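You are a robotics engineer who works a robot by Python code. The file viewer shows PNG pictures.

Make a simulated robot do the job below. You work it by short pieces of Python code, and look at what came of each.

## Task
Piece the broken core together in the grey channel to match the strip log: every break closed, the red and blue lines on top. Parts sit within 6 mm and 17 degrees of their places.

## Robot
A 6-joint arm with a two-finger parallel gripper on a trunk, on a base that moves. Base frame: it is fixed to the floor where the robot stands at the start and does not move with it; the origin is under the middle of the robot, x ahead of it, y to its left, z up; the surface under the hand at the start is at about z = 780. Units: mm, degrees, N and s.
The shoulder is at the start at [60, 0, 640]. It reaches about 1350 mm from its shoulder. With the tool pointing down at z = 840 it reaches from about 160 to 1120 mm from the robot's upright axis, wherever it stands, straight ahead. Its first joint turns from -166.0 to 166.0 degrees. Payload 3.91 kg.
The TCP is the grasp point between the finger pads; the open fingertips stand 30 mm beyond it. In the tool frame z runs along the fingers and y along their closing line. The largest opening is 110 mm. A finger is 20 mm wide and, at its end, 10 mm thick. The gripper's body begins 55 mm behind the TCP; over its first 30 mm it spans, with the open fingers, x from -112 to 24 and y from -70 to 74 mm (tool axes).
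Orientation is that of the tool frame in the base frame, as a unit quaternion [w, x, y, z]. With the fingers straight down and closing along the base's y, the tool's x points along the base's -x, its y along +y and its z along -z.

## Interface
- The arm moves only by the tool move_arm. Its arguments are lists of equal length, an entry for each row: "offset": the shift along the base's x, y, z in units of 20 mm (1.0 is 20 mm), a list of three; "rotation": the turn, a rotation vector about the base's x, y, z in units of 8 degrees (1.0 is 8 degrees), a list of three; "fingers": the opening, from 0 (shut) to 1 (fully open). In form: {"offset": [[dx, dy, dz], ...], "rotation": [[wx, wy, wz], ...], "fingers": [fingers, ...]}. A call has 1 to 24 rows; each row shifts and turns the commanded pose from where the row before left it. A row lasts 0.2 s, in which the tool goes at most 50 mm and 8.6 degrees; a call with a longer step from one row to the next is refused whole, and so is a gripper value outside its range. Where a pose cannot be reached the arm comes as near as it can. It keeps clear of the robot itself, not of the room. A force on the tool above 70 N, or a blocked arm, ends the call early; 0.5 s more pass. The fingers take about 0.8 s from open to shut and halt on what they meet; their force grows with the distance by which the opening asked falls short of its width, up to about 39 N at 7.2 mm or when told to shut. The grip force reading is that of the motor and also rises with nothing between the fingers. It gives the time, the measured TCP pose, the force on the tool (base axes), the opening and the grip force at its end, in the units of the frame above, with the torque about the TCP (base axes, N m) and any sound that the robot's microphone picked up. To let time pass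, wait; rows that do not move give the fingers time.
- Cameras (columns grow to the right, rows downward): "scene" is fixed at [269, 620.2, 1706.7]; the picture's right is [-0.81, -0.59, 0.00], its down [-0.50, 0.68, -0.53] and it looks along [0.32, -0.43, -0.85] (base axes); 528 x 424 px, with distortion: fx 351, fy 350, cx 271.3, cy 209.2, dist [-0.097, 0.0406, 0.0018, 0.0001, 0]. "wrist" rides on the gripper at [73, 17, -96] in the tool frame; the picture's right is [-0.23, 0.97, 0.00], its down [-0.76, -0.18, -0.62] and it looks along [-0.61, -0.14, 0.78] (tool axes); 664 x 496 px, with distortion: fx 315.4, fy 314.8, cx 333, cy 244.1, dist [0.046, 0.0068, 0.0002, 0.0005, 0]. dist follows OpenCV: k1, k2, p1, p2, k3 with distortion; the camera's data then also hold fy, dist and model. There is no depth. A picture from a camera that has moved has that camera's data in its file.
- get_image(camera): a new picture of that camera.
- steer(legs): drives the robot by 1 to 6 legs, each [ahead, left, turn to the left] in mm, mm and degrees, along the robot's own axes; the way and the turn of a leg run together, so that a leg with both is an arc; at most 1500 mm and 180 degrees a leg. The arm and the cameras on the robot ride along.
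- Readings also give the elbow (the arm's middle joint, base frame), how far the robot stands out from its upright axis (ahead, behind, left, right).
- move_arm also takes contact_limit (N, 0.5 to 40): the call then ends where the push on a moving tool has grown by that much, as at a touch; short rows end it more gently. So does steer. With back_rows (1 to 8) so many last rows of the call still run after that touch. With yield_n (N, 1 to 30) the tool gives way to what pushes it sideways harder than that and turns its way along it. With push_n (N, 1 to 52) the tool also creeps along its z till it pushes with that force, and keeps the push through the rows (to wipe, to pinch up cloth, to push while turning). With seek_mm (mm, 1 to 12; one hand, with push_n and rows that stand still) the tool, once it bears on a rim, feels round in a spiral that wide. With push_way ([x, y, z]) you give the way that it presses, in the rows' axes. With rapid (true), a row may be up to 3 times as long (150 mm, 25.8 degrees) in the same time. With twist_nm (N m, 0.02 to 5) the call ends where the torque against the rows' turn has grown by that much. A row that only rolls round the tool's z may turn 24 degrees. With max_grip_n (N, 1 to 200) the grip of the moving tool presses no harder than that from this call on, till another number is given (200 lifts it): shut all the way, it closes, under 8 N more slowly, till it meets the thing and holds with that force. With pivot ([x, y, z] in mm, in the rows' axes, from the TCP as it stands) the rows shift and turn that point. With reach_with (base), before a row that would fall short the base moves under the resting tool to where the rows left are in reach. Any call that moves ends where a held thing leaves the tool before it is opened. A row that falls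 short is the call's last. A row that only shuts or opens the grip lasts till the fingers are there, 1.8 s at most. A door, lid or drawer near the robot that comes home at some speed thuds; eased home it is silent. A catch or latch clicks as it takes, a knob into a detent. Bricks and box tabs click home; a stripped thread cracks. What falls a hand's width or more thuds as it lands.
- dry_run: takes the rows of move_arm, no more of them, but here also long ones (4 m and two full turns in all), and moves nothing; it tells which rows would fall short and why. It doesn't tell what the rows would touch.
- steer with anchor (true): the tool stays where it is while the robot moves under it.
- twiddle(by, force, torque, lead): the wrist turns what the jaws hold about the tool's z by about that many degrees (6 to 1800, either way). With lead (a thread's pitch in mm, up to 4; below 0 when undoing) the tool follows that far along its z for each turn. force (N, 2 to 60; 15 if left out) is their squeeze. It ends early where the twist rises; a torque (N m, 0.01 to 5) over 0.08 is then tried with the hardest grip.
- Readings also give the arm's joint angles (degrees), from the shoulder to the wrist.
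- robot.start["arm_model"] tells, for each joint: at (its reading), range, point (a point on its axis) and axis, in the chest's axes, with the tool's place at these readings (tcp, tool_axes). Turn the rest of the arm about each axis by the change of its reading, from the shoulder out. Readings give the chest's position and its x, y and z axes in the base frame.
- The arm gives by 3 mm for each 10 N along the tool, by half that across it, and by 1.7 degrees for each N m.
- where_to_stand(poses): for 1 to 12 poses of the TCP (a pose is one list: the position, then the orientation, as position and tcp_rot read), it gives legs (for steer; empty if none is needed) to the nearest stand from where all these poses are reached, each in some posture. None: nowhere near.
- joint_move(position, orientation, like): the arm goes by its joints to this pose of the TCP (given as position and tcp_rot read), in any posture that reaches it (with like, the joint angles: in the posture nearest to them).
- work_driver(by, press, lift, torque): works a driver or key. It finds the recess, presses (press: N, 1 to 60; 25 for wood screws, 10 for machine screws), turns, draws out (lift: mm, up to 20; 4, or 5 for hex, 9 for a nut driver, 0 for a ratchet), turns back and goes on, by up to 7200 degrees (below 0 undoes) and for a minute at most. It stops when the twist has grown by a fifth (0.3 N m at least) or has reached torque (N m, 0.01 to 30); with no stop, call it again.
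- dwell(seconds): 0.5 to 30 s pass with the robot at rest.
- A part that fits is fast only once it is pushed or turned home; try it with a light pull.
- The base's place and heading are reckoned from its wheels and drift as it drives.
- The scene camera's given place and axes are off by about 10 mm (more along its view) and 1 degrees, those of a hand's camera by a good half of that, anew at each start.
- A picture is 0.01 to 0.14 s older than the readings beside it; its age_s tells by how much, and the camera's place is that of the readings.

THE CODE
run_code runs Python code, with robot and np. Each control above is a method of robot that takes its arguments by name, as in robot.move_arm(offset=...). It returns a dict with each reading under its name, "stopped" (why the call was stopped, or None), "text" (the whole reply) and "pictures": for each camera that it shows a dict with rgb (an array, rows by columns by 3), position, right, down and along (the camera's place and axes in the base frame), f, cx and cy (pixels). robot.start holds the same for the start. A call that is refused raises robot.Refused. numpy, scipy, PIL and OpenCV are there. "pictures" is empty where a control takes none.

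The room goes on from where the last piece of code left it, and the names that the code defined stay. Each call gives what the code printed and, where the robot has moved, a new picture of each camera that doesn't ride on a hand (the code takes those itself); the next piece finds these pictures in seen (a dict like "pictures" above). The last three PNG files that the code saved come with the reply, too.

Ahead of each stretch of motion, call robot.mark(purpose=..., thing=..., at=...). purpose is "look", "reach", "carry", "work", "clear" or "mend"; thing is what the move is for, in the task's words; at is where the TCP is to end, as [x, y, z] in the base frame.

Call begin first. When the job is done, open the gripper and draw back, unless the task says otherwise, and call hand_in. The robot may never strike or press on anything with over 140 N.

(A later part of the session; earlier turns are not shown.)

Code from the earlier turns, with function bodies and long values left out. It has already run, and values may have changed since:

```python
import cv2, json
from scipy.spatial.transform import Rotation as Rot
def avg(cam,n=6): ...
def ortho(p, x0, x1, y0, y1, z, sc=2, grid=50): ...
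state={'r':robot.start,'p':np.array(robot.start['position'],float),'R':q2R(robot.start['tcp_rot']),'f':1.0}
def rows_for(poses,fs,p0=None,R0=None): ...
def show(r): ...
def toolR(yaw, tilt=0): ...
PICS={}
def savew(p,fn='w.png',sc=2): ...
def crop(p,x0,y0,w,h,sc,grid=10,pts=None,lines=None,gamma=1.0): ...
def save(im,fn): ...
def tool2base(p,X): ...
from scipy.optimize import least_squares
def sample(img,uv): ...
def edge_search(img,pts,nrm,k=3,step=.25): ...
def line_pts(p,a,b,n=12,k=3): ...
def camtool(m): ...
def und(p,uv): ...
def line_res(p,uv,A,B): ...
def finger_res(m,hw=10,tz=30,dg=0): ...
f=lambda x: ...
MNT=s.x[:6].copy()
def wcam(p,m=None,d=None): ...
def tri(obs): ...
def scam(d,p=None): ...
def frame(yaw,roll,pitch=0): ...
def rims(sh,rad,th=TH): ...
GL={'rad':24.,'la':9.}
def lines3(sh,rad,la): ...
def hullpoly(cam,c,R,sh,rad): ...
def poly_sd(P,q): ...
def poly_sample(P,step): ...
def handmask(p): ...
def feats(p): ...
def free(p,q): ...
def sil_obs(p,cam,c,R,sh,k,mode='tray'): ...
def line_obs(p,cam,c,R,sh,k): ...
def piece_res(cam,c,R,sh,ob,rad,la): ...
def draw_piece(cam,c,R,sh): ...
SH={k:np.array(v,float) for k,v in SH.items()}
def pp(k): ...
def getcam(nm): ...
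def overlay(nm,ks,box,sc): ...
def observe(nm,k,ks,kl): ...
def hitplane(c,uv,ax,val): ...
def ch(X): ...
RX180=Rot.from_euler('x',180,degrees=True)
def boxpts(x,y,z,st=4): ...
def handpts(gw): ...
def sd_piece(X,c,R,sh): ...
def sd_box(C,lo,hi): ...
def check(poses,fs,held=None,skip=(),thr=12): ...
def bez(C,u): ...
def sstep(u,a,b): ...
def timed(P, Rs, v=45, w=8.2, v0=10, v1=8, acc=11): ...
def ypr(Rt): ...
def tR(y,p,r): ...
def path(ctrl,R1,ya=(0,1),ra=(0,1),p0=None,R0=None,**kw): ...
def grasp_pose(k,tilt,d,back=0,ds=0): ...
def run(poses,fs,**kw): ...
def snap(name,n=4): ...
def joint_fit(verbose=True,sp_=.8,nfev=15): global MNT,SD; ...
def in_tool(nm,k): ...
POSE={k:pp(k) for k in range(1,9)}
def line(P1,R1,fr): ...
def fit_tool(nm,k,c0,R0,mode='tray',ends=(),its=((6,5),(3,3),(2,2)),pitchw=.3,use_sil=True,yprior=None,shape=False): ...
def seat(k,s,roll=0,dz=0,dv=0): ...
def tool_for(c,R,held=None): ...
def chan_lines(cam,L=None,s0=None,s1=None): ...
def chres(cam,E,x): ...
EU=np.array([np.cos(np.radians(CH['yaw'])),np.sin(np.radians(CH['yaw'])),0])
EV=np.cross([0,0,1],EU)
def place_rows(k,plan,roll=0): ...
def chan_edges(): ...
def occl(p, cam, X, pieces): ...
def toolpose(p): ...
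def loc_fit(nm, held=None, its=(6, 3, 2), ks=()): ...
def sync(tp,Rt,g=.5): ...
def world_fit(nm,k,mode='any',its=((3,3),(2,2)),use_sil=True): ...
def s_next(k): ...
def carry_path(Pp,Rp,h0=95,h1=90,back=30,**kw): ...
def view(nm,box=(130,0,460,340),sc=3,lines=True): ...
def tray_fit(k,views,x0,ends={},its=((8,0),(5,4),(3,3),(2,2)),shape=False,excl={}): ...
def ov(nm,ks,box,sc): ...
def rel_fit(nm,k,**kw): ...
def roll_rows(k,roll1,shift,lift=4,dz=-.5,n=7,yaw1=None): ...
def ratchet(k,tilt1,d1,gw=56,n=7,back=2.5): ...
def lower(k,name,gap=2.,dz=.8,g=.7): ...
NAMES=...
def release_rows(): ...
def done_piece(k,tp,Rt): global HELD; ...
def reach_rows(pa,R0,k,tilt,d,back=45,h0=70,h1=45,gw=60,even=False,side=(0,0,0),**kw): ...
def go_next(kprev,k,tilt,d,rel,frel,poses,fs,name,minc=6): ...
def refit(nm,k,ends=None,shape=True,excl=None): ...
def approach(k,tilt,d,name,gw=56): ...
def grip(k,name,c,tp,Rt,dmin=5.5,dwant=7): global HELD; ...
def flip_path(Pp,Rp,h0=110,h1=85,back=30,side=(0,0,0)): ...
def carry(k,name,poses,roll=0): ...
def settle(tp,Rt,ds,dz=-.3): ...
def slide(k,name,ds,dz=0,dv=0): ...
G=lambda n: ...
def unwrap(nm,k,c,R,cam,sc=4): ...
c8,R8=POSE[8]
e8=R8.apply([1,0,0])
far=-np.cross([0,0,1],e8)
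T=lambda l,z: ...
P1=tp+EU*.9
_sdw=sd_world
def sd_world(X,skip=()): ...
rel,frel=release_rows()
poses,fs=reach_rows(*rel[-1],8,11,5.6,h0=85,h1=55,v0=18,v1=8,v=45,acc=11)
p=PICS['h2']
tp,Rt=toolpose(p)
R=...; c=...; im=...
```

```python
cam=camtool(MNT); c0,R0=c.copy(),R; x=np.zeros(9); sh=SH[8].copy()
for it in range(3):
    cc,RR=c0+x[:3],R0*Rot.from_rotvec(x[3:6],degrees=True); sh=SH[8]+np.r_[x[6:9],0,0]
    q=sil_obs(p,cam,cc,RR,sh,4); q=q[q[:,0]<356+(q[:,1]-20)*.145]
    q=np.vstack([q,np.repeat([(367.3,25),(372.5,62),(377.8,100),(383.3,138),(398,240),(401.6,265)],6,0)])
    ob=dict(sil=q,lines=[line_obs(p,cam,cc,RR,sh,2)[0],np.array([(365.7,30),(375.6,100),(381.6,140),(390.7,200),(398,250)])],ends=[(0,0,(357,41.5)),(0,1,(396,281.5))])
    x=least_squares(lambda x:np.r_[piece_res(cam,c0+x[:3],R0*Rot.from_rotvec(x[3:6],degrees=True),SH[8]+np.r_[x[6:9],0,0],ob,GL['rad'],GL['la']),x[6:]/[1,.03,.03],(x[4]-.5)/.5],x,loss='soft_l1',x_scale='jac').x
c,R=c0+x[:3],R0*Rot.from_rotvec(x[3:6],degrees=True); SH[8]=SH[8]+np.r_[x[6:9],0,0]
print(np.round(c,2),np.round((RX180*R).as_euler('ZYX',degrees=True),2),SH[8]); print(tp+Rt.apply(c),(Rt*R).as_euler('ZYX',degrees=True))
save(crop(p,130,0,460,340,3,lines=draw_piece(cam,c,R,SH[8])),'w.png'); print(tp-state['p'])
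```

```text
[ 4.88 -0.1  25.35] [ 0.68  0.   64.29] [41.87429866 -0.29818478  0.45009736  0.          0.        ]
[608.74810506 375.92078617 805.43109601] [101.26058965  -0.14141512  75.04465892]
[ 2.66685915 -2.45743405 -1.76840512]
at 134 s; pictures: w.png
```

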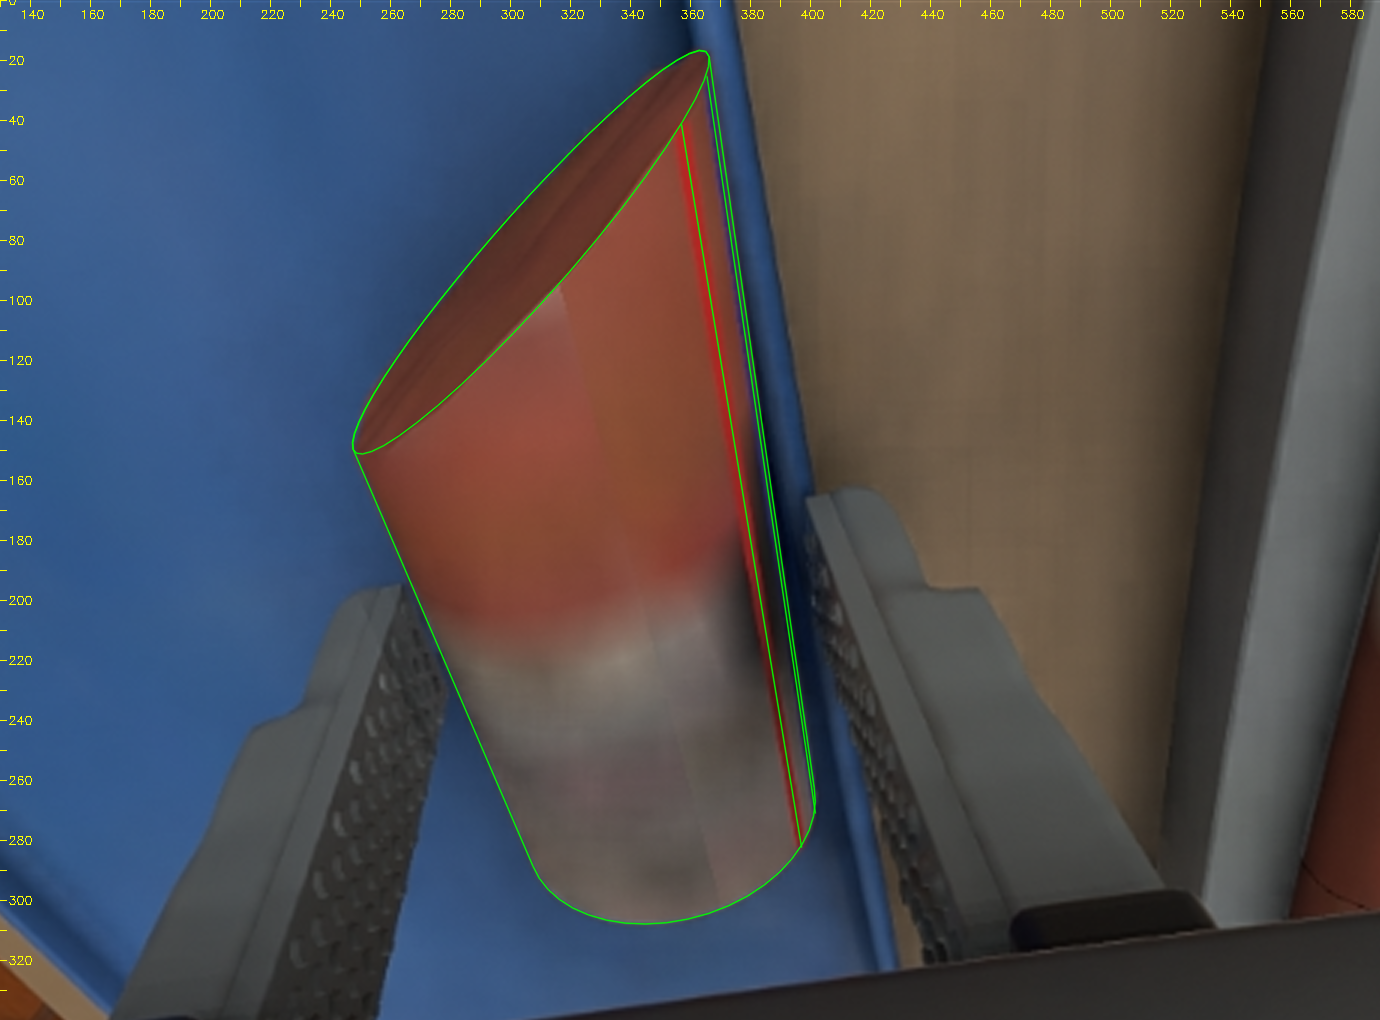

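```python
HELD=(8,np.array([4.9,-.1,25.0]),R)
cpos=np.r_[608.3,376.6,GL['z']]; POSE[8]=(cpos,Rt*R)
ptrue=cpos-Rt.apply(HELD[1]); state['R']=Rt; state['p']=ptrue-[0,0,1.8]   # the command lies under the pose by the give
r=run([(ptrue,Rt)]*3,[55/110,55/110,0]); p=snap('h3')
save(crop(p,130,0,460,340,3,lines=draw_piece(camtool(MNT),HELD[1],HELD[2],SH[8])),'w2.png')
if 46.4<r['grip_width']<48:
    poses=roll_rows(8,31,EV*32,lift=3.5,dz=-.5,n=8); check(poses,0,held=HELD)
    r=run(poses+poses[-1:],0); p=snap('h4'); tp,Rt=toolpose(p)
    print(tp+Rt.apply(HELD[1]),(Rt*HELD[2]).as_euler('ZYX',degrees=True))
    save(crop(p,130,0,460,340,3,lines=draw_piece(camtool(MNT),HELD[1],HELD[2],SH[8])),'w.png')
```

```text
err [ 0.4 -1.3 -1.2] [ 0.06  0.09 -0.17]
t 135.0 pos [614.3, 371.4, 830.2] F [2.0, 1.2, 1.8] T [0.12, -0.19, 0.13] w 47.1 38.7 stop None j [-32.7, 12.9, 0.0, 100.1, 4.2, 76.7, 110.8]
h3 read-cmd [ 0.4 -1.3 -1.2] cam-cmd [ 0.  -0.4 -1.2]
clear {('fing', 'trayrim'): (2.1, 0), ('held', 'floor'): (-0.7, 7), ('held', 'trayrim'): (0.2, 0), ('fing', 'floor'): (0.5, 7)} rows 8
 err [2.5 0.9 0.6] [ 0.01  0.27 -0.16]
t 137.1 pos [567.2, 362.8, 827.9] F [3.3, 1.0, 3.4] T [0.0, -0.05, 0.05] w 46.9 38.8 stop None j [-40.7, -2.1, 0.0, 122.0, -28.9, 34.0, 140.8]
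h4 read-cmd [2.5 0.9 0.6] cam-cmd [2.2 1.9 2. ]
[579.4116499  370.77567347 807.62138286] [101.09838606  -0.05820835  31.26232929]
at 137 s; pictures: scene, w2.png, w.png
```

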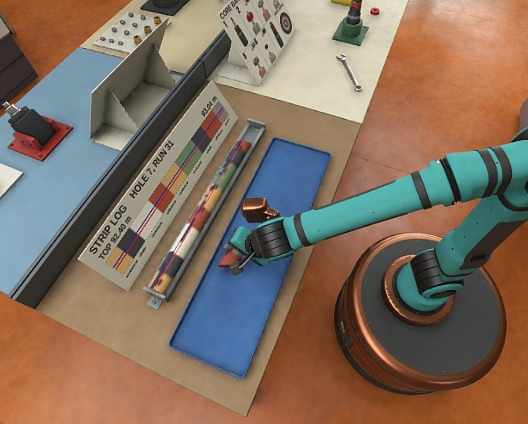

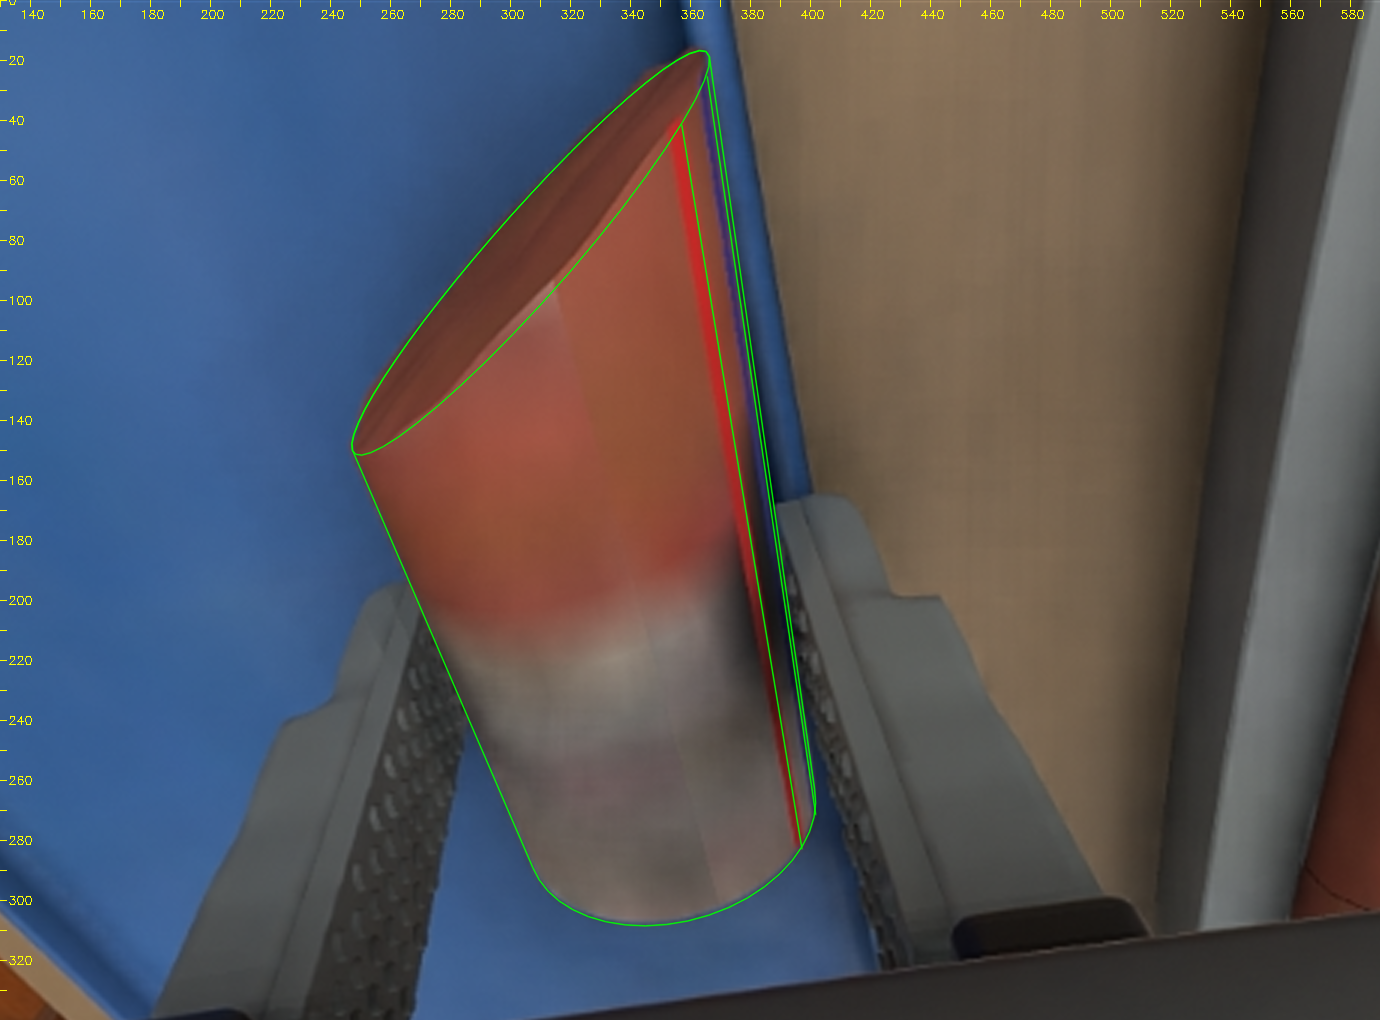

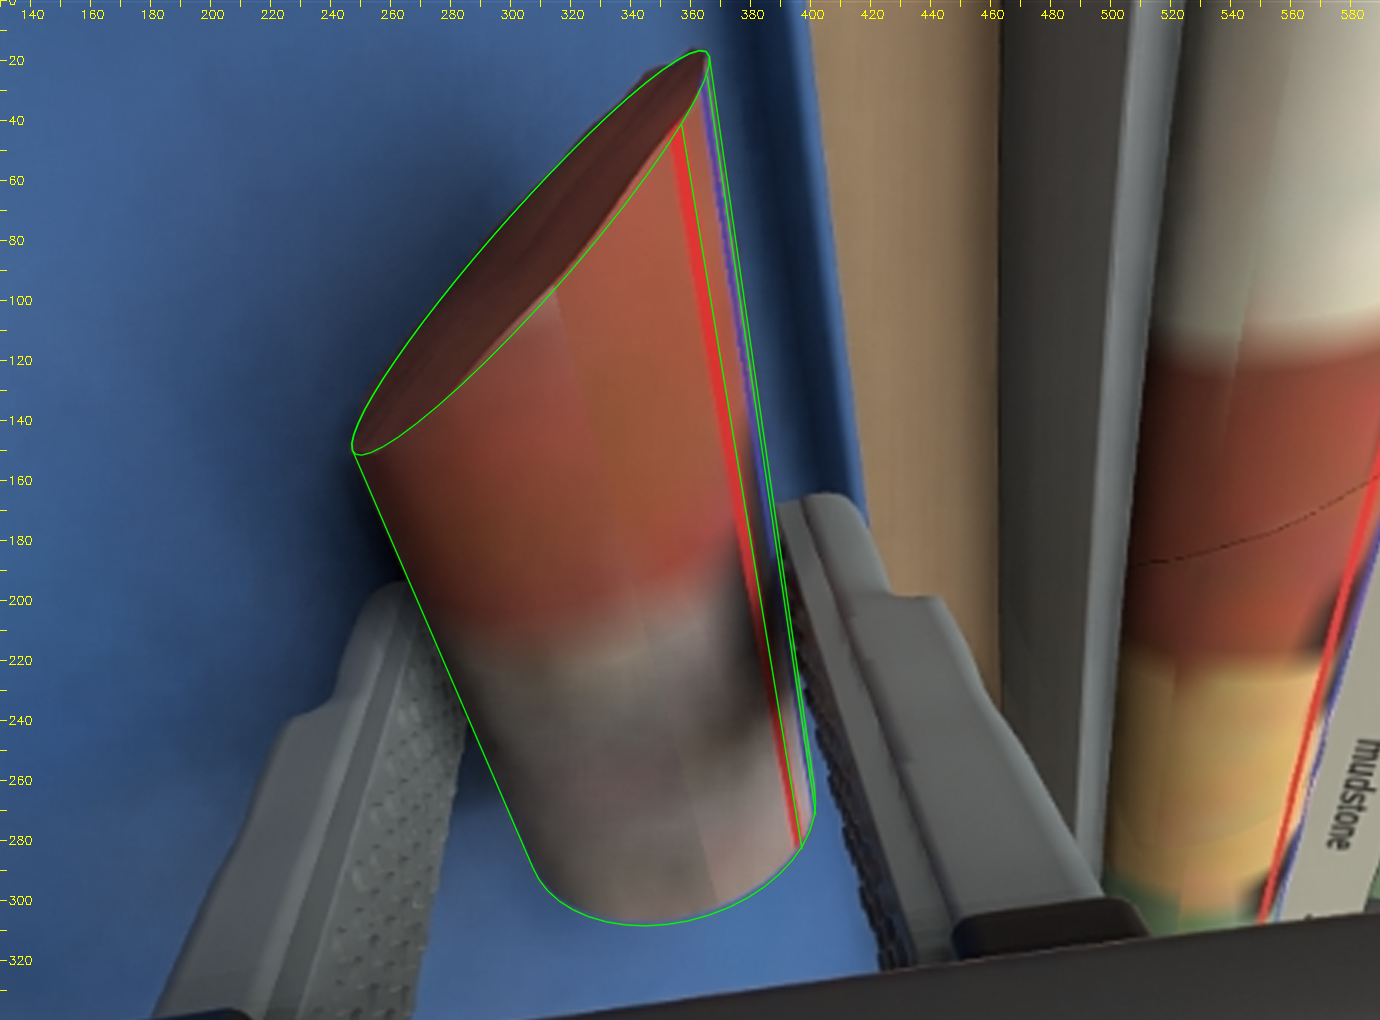

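```python
cc=tp+Rt.apply(HELD[1]); POSE[8]=(np.r_[cc[:2],GL['z']],frame(101.1,30)); HELD=None; state['f']=47/110
ptrue=tp-[0,0,cc[2]-GL['z']]; state['R']=Rt; state['p']=ptrue-np.array([3.3*.2,1*.2,3.4*.27])
poses,fs=ratchet(8,27,5.5,gw=55,n=8,back=3)
poses[0]=(ptrue-Rt.apply([0,0,1.]),Rt)
check(poses,fs)
robot.mark(purpose='reach',thing=NAMES[8],at=poses[-1][0].round(1).tolist())
r=run(poses,fs); p=snap('h5')
c,R,tp,Rt,im=rel_fit('h5',8); save(im,'w.png')
```

```text
clear {('fing', 'floor'): (-0.2, 0), ('fing', 'p8'): (0.3, 0)} rows 9
 err [-0.2  0.7 -0.2] [ 0.14  0.38 -0.29]
t 139.4 pos [590.1, 373.6, 828.5] F [-0.1, 0.2, 0.4] T [0.02, 0.01, 0.01] w 54.8 0.1 stop None j [-32.1, 16.4, 0.0, 97.6, 9.7, 91.4, 109.2]
h5 read-cmd [-0.2  0.7 -0.2] cam-cmd [-0.  -0.1  0.3]
in tool [ 1.65  0.92 24.73] ypr [ 0.01  0.46 33.35] n 154 [13, 14] med 0.17
 hand by piece - by reading [-0.1 -2.1  0.5]
at 139 s; pictures: scene, w.png
```

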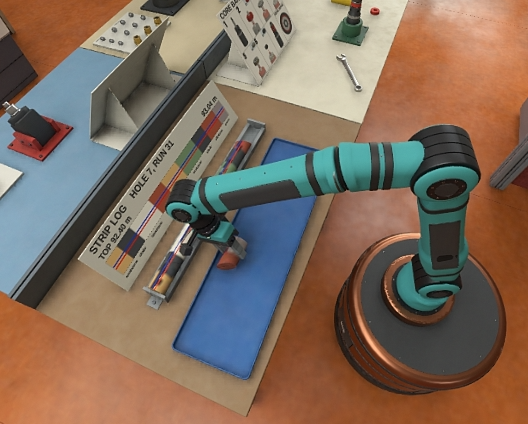

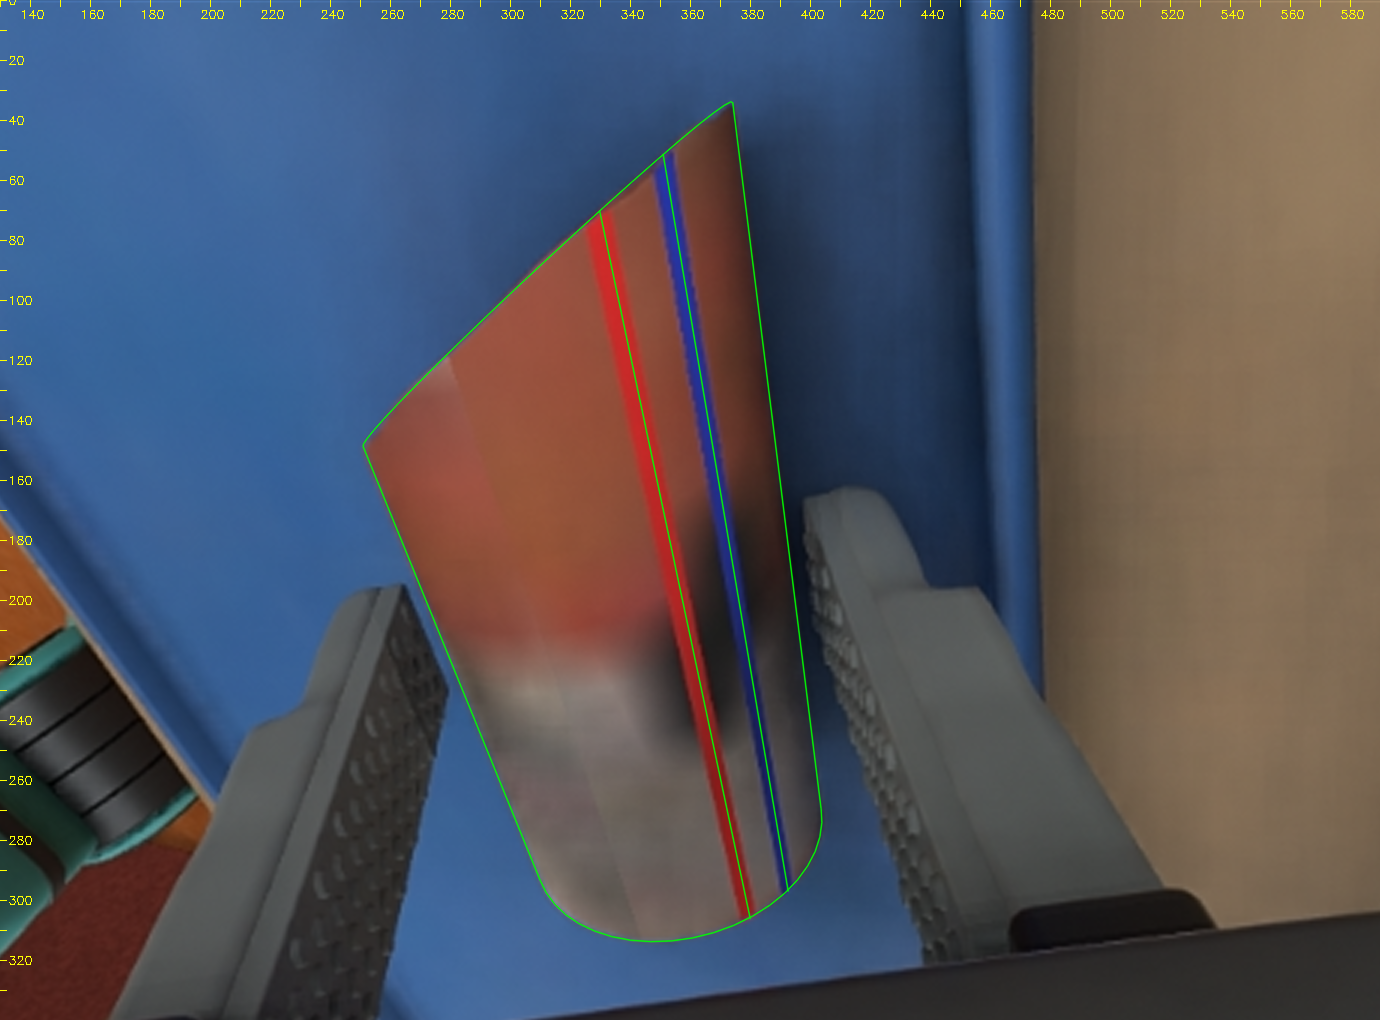

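```python
S3=avg('scene',10); PICS['s3']=S3
a=ortho(getcam('s0'),330,800,-100,700,790,1.2,grid=0).astype(float); b=ortho(getcam('s3'),330,800,-100,700,790,1.2,grid=0).astype(float)
save(np.vstack([b,(a+b)/2]).astype(np.uint8),'s.png')
def tray_mask(im):
    m=((im[...,2]-im[...,0])/(im.sum(-1)+30)>.12)&(im[...,2]>im[...,1]*1.25); n,l,st,_=cv2.connectedComponentsWithStats(m.astype(np.uint8)); i=1+st[1:,4].argmax()
    return cv2.minAreaRect(np.argwhere(l==i)[:,::-1].astype(np.float32))
for im in(a,b):
    (cx,cy),(w_,h_),an=tray_mask(im); print('centre',round(800-cy/1.2,1),round(700-cx/1.2,1),'size',round(w_/1.2),round(h_/1.2),'ang',round(an,2))
```

```text
centre 553.2 280.7 size 211 742 ang 75.89
centre 524.8 367.0 size 211 561 ang 75.06
at 139 s; pictures: s.png
```

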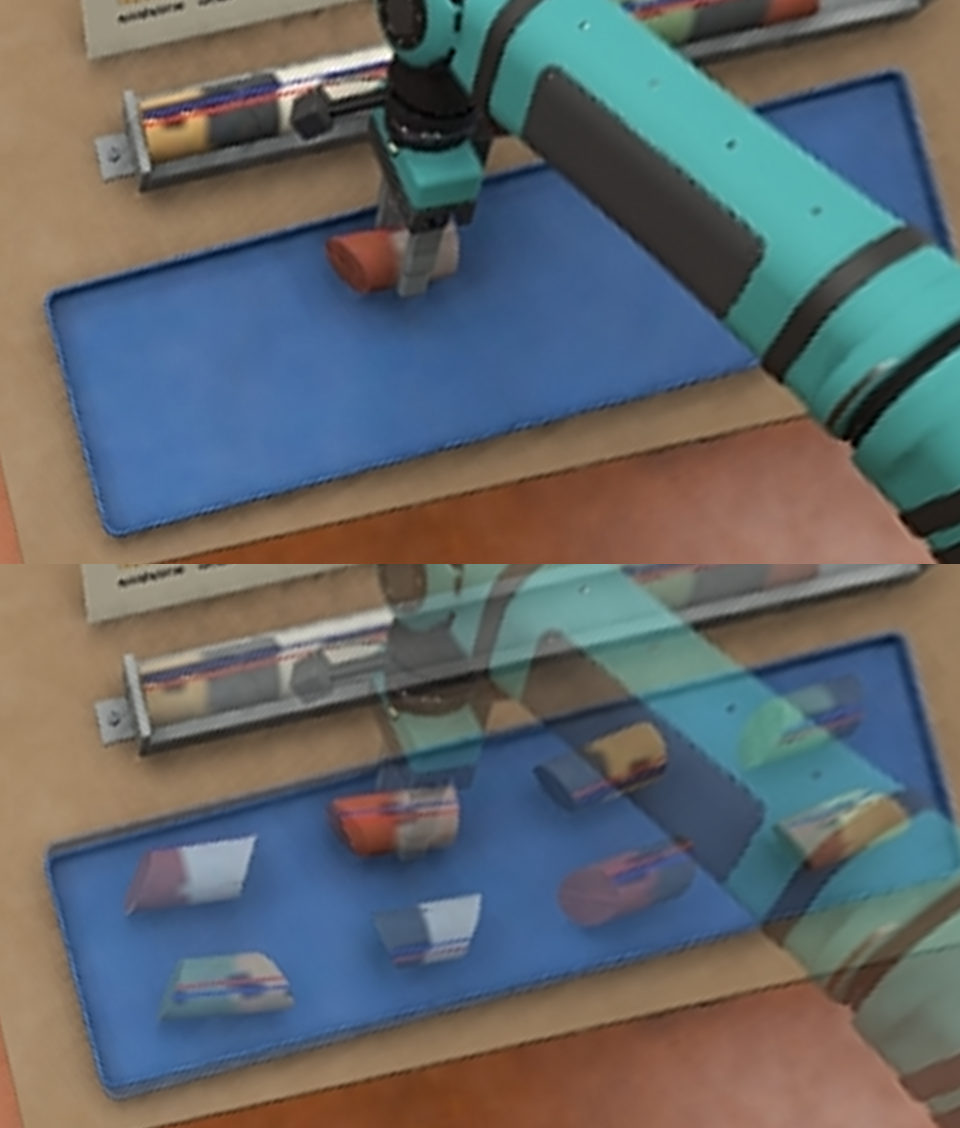

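```python
tpr,_=toolpose(PICS['h5']); POSE[8]=(np.r_[(tpr+Rt.apply(c))[:2],GL['z']],frame((Rt*R).as_euler('ZYX',degrees=True)[0],60)); tp=POSE[8][0]-Rt.apply(c)
robot.mark(purpose='mend',thing=NAMES[8]+': roll its lines up',at=grasp_pose(8,-18,6)[0].round(1).tolist())
sync(tp,Rt,1.)
Pg=state['p']+Rt.apply([0,.7,.6])
r=run([(Pg,Rt)]*3,[55/110,55/110,0]); snap('h6'); c,R,tp,Rt,im=rel_fit('h6',8); save(im,'g.png'); HELD=(8,c,R); sync(tp,Rt,.7)
if c[2]<25.3:
    poses=roll_rows(8,15,EV*6,lift=4,dz=-.2,n=7); check(poses,0,held=HELD)
    r=run(poses+poses[-1:],0); p=snap('h7'); tp,Rt=toolpose(p)
    c,R,im=fit_tool('h7',8,HELD[1],HELD[2],its=((3,3),(2,2))); save(im,'w.png')
    print(tp+Rt.apply(c),(Rt*R).as_euler('ZYX',degrees=True))
```

```text
sync [-0.1  0.3  0.6] [ 0.14  0.38 -0.29]
 err [-0.5 -0.4 -0.1] [-0.24  0.06  0.06]
t 140.7 pos [590.0, 372.9, 828.3] F [0.0, -1.3, 1.5] T [-0.02, 0.05, -0.01] w 46.9 39.3 stop None j [-32.1, 16.5, 0.0, 97.7, 9.7, 91.5, 109.3]
h6 read-cmd [-0.5 -0.4 -0.1] cam-cmd [-1.9 -1.7  0.7]
in tool [ 1.9  -0.19 24.66] ypr [-0.2   0.15 30.55] n 129 [14, 14] med 0.19
 hand by piece - by reading [ 1.9  1.  -0. ]
 sync [ 0.7 -0.   0.3] [-0.24  0.06  0.06]
clear {('fing', 'floor'): (4.5, 0), ('held', 'floor'): (-0.4, 6)} rows 7
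 err [-2.1  0.4 -1. ] [ 0.15 -0.04 -0.04]
t 142.6 pos [565.4, 368.9, 829.5] F [-0.4, -0.9, -2.1] T [0.06, 0.0, -0.01] w 46.9 39.2 stop None j [-38.5, 1.5, 0.0, 114.8, -9.4, 49.8, 122.6]
h7 read-cmd [-2.1  0.4 -1. ] cam-cmd [-2.3  1.4  0. ]
in tool [ 1.95 -0.18 24.61] ypr [-0.23  0.07 30.56] n 130 [14, 14] med 0.14
[571.27528496 372.6217437  806.25029756] [100.68096051  -0.22202644  14.9456309 ]
at 143 s; pictures: scene, g.png, w.png
```

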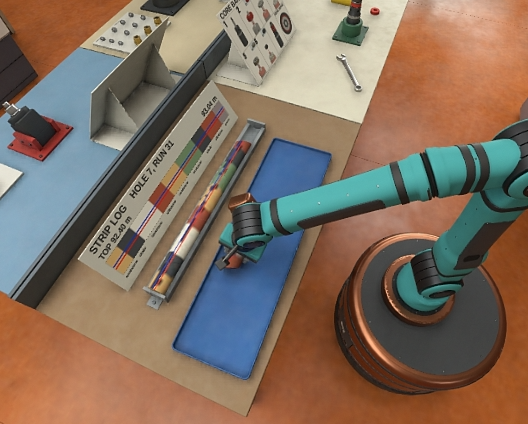

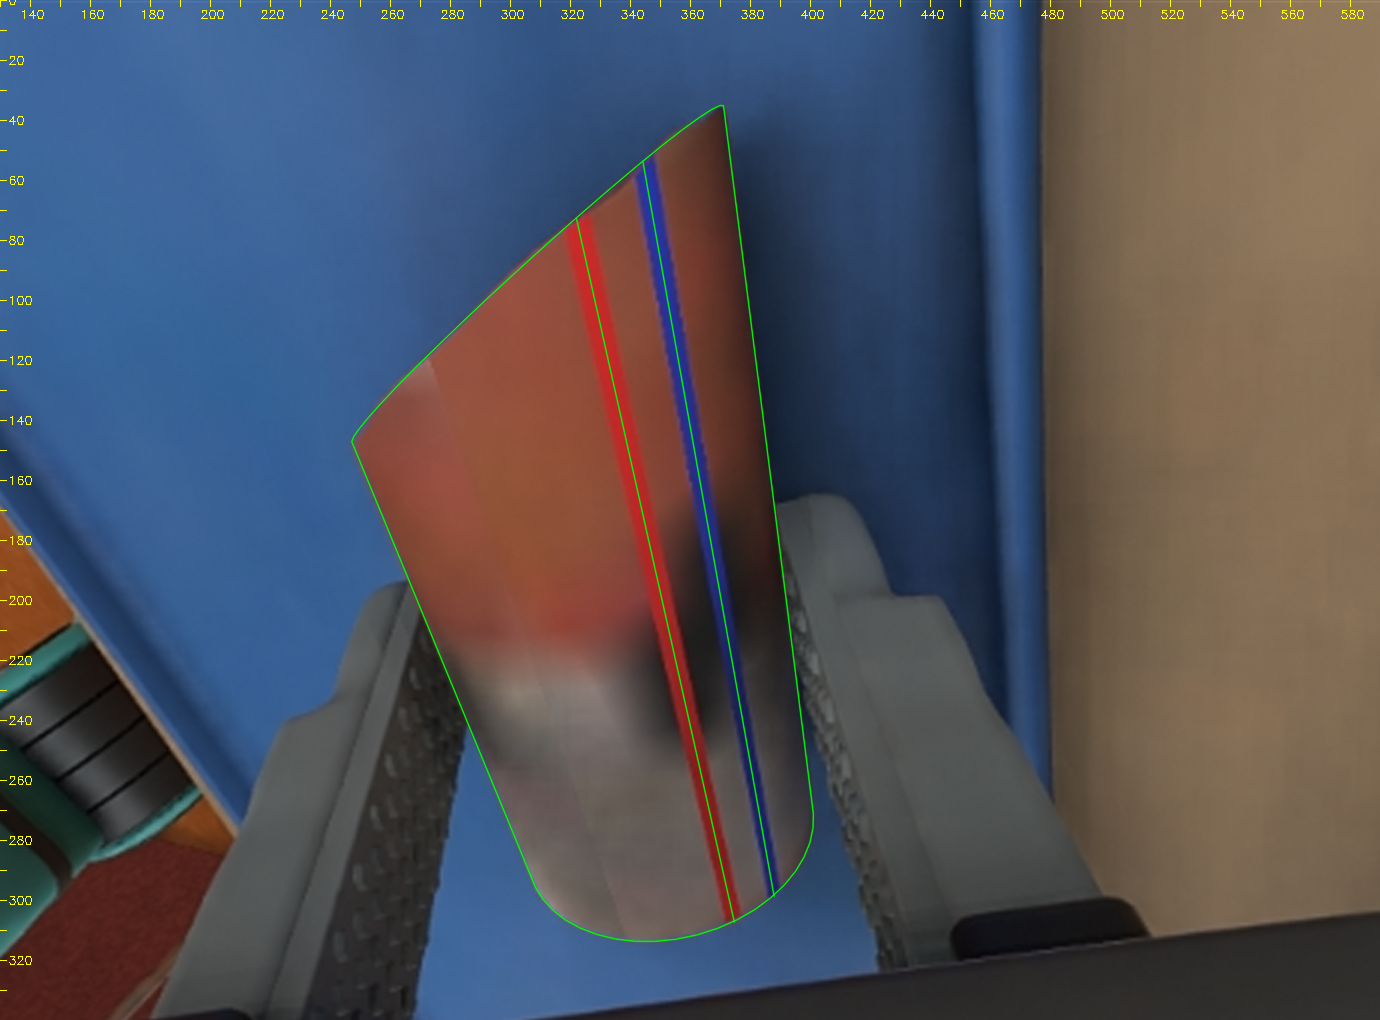

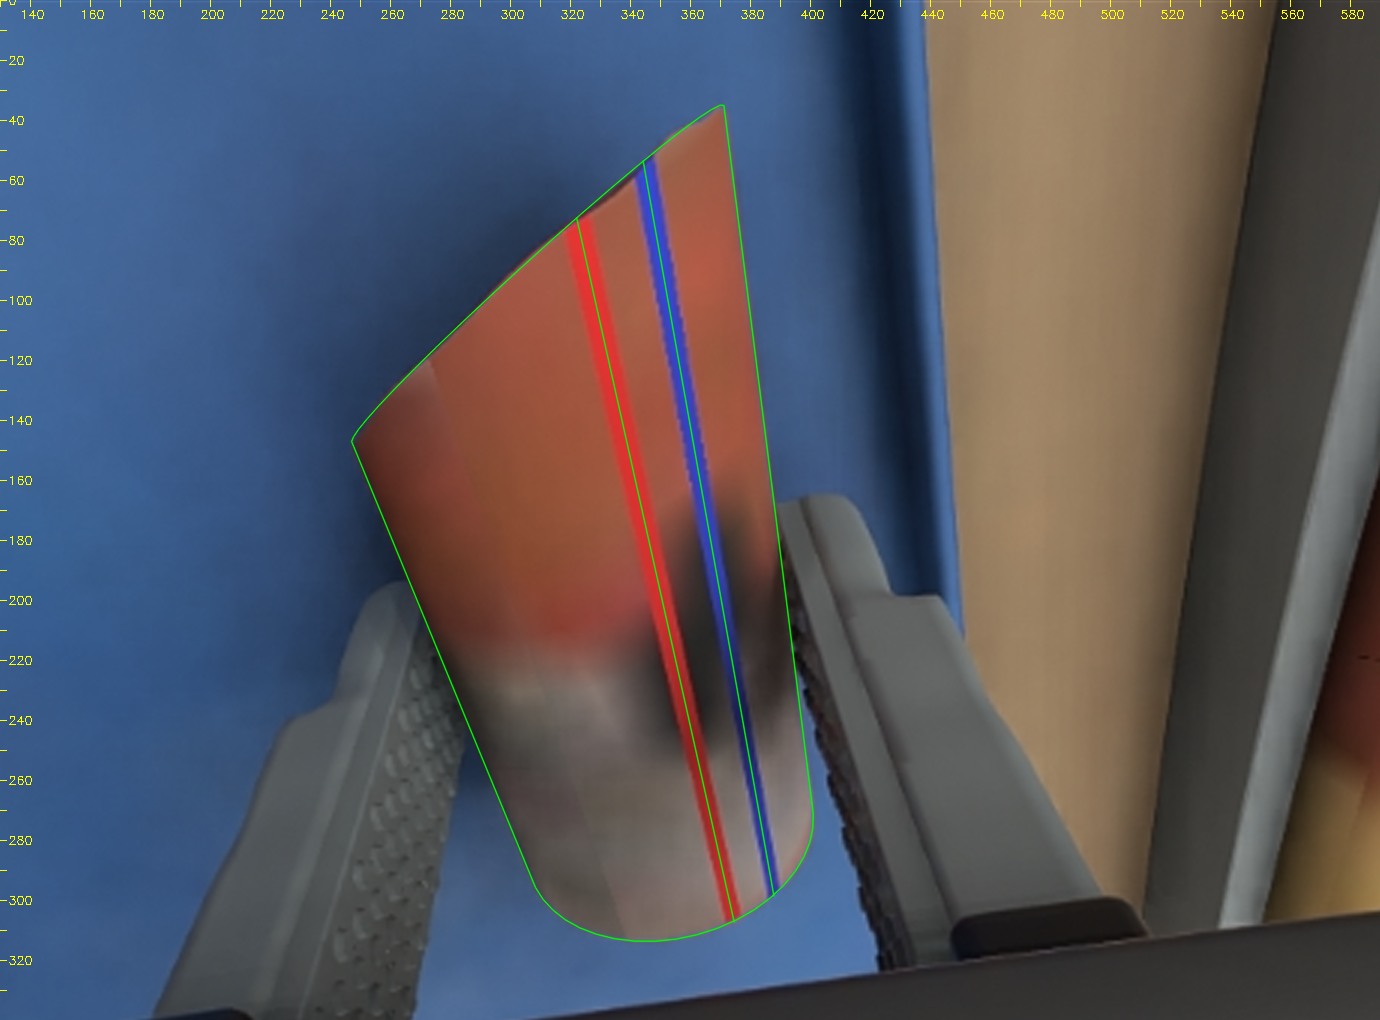

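```python
sync(tp,Rt,.7)
cc=tp+Rt.apply(c); POSE[8]=(np.r_[cc[:2],GL['z']],frame(100.7,15)); HELD=None; state['f']=47/110
robot.mark(purpose='reach',thing=NAMES[8],at=grasp_pose(8,15,7)[0].round(1).tolist())
poses,fs=ratchet(8,15,7.2,gw=58,n=5,back=1.); check(poses,fs)
r=run(poses,fs); p=snap('h8')
c,R,tp,Rt,im=rel_fit('h8',8); save(im,'w.png')
```

```text
sync [-2.2  0.9 -0.5] [ 0.15 -0.04 -0.04]
clear {('fing', 'floor'): (6.6, 5), ('fing', 'p8'): (0.9, 0)} rows 6
 err [1.1 0.3 0.4] [-0.14 -0.32  0.45]
t 144.6 pos [578.2, 374.0, 829.3] F [0.7, 0.1, -0.5] T [0.0, -0.02, 0.0] w 57.8 0.1 stop None j [-34.1, 11.6, 0.0, 102.5, 5.6, 79.4, 111.4]
h8 read-cmd [1.1 0.3 0.4] cam-cmd [-0.8 -0.8  0. ]
in tool [-0.5  -1.41 23.31] ypr [-0.21 -0.38  0.52] n 152 [14, 14] med 0.13
 hand by piece - by reading [ 1.1  1.2 -0.1]
at 145 s; pictures: scene, w.png
```

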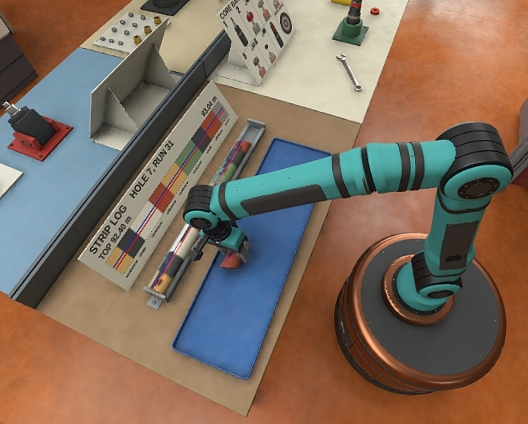

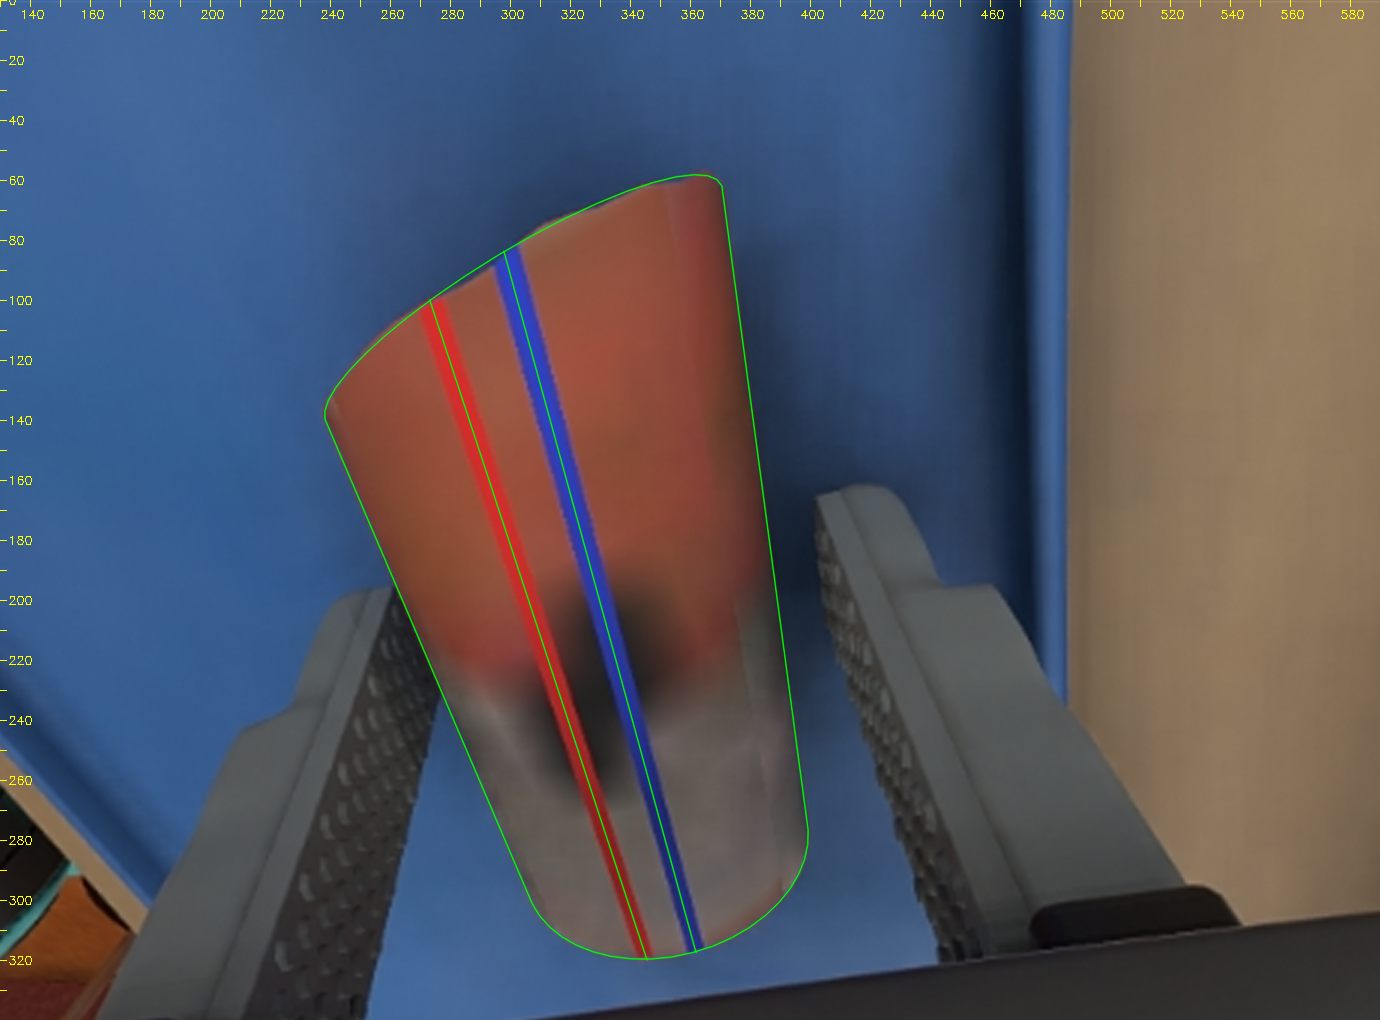

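```python
out=None
ok=grip(8,'h9',c,tp,Rt,dmin=5.8,dwant=7); print(ok)
if ok:
    Pp,Rp=tool_for(*seat(8,s_next(8)-3,dz=30))
    u=np.linspace(0,1,301); a=ypr(state['R']); b=ypr(Rp)
    P=bez([state['p'],state['p']+[0,0,90],Pp+EV*60+EU*40+[0,0,60],Pp+[0,0,55],Pp],u)
    Rs=tR(*[a[i]+(b[i]-a[i])*sstep(u,.05,.8) for i in range(3)])
    poses,us=timed(P,Rs,v0=4,v1=6,v=36,acc=7)
    out=carry(8,'h10',poses)
```

```text
sync [1.2 0.9 0.2] [-0.14 -0.32  0.45]
 err [-0.5 -1.3 -1.4] [-0.3   0.37 -0.13]
t 146.0 pos [576.5, 373.0, 828.0] F [-0.4, -1.1, 0.6] T [-0.05, -0.01, 0.02] w 47.1 39.4 stop None j [-34.1, 11.6, 0.0, 102.6, 5.7, 79.7, 111.3]
h9 read-cmd [-0.5 -1.3 -1.4] cam-cmd [-1.8 -3.7 -0.5]
in tool [ 0.28 -0.17 22.4 ] ypr [-0.2  -0.47  0.3 ] n 121 [14, 14] med 0.14
 hand by piece - by reading [ 1.4  1.8 -0. ]
 sync [ 0.2 -0.7 -1. ] [-0.3   0.37 -0.13]
True
clear {('fing', 'floor'): (10.4, 0), ('held', 'floor'): (2.6, 0), ('held', 'p7'): (13.8, 15), ('held', 'plates'): (9.6, 17), ('held', 'chan'): (16.3, 17)} rows 18
 err [-1.9 -1.1  1.2] [0.34 0.15 0.04]
t 150.9 pos [809.5, -3.3, 863.6] F [-0.4, -0.1, -3.4] T [0.0, 0.0, -0.01] w 47.1 38.8 stop None j [0.2, 16.2, 0.0, 91.7, -0.1, 71.7, 76.5]
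h10 read-cmd [-1.9 -1.1  1.2] cam-cmd [-3.  -1.2  1.6]
h10 d [ 1.    0.18 -1.31 -0.02 -0.02  0.08] med 0.17 {'no': 13, 'fo': 21}
 held s,v,z [ 50.99   1.66 840.07] ypr [ 0.13 -0.34  0.05]
at 151 s; pictures: scene, g.png, w.png
```

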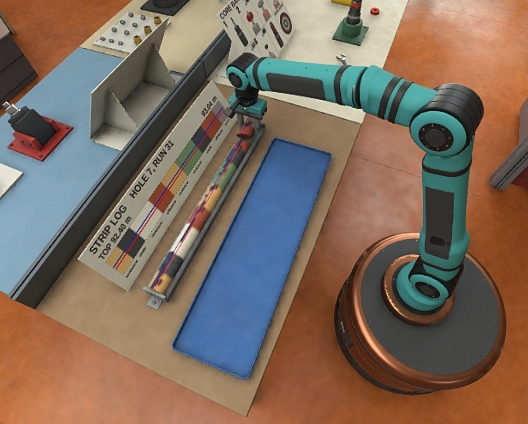

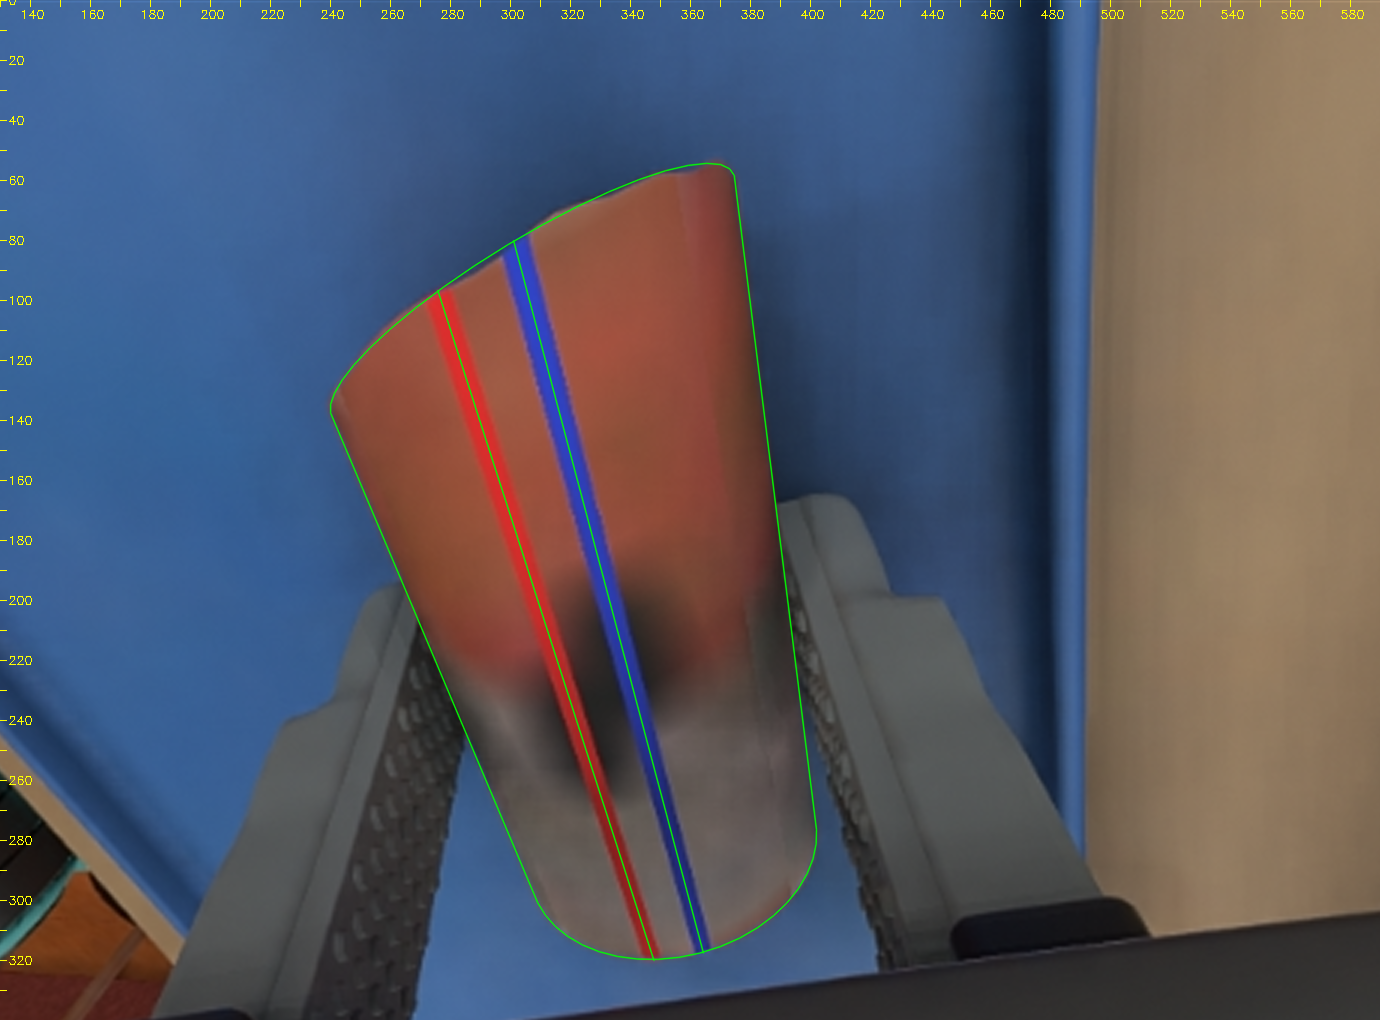

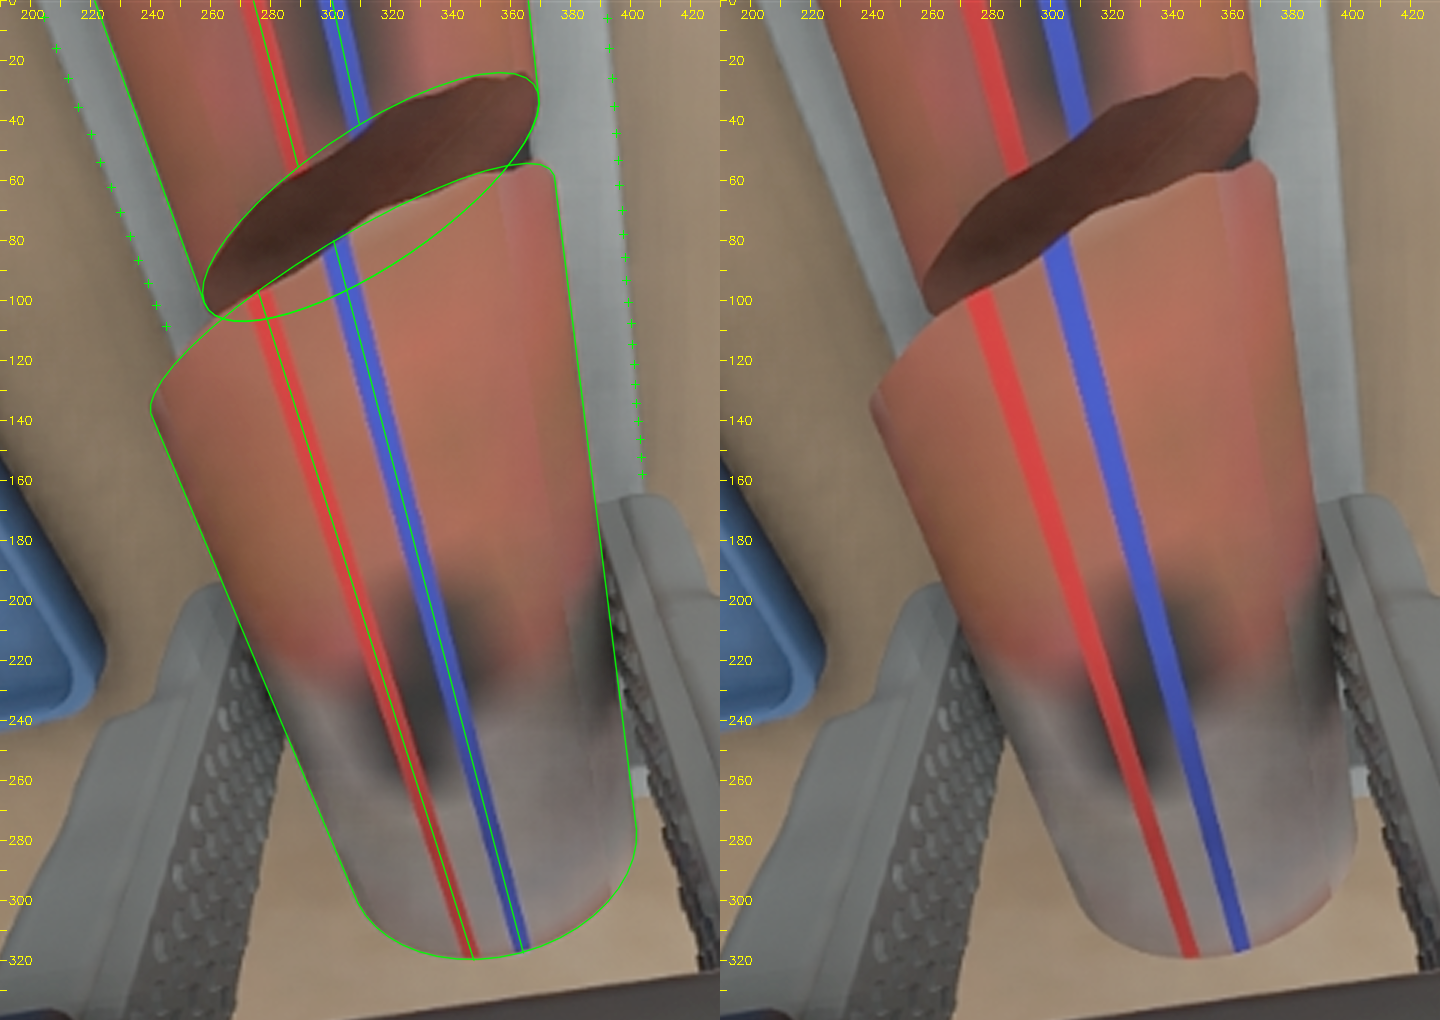

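```python
tp,Rt=out
tp,Rt=lower(8,'h11',gap=1.0,dz=.2)
```

```text
sync [-1.5 -1.   0.1] [0.32 0.13 0.13]
clear {('held', 'chan'): (0.3, 5), ('held', 'p7'): (0.5, 5), ('fing', 'chan'): (1.5, 5), ('held', 'floor'): (3.1, 5)} rows 6
 err [-0.  -1.   0.5] [-0.05  0.02 -0.37]
t 152.7 pos [810.9, -1.2, 833.1] F [-0.3, -0.7, -2.3] T [-0.04, 0.09, -0.01] w 47.1 38.8 stop None j [0.0, 17.0, 0.0, 93.8, -0.5, 68.6, 77.4]
h11 read-cmd [-0.  -1.   0.5] cam-cmd [-1.3 -0.9  0.8]
h11 d [ 0.24  1.26 -0.54  0.05 -0.05  0.13] med 0.23 {'no': 26, 'fo': 16, 'bin': 5, 'bout': 10, 'bn': 4}
 held s,v,z [ 53.9    0.34 810.3 ] ypr [-0.24  0.01 -0.02]
 shut at s 54.5
at 153 s; pictures: scene, w.png
```

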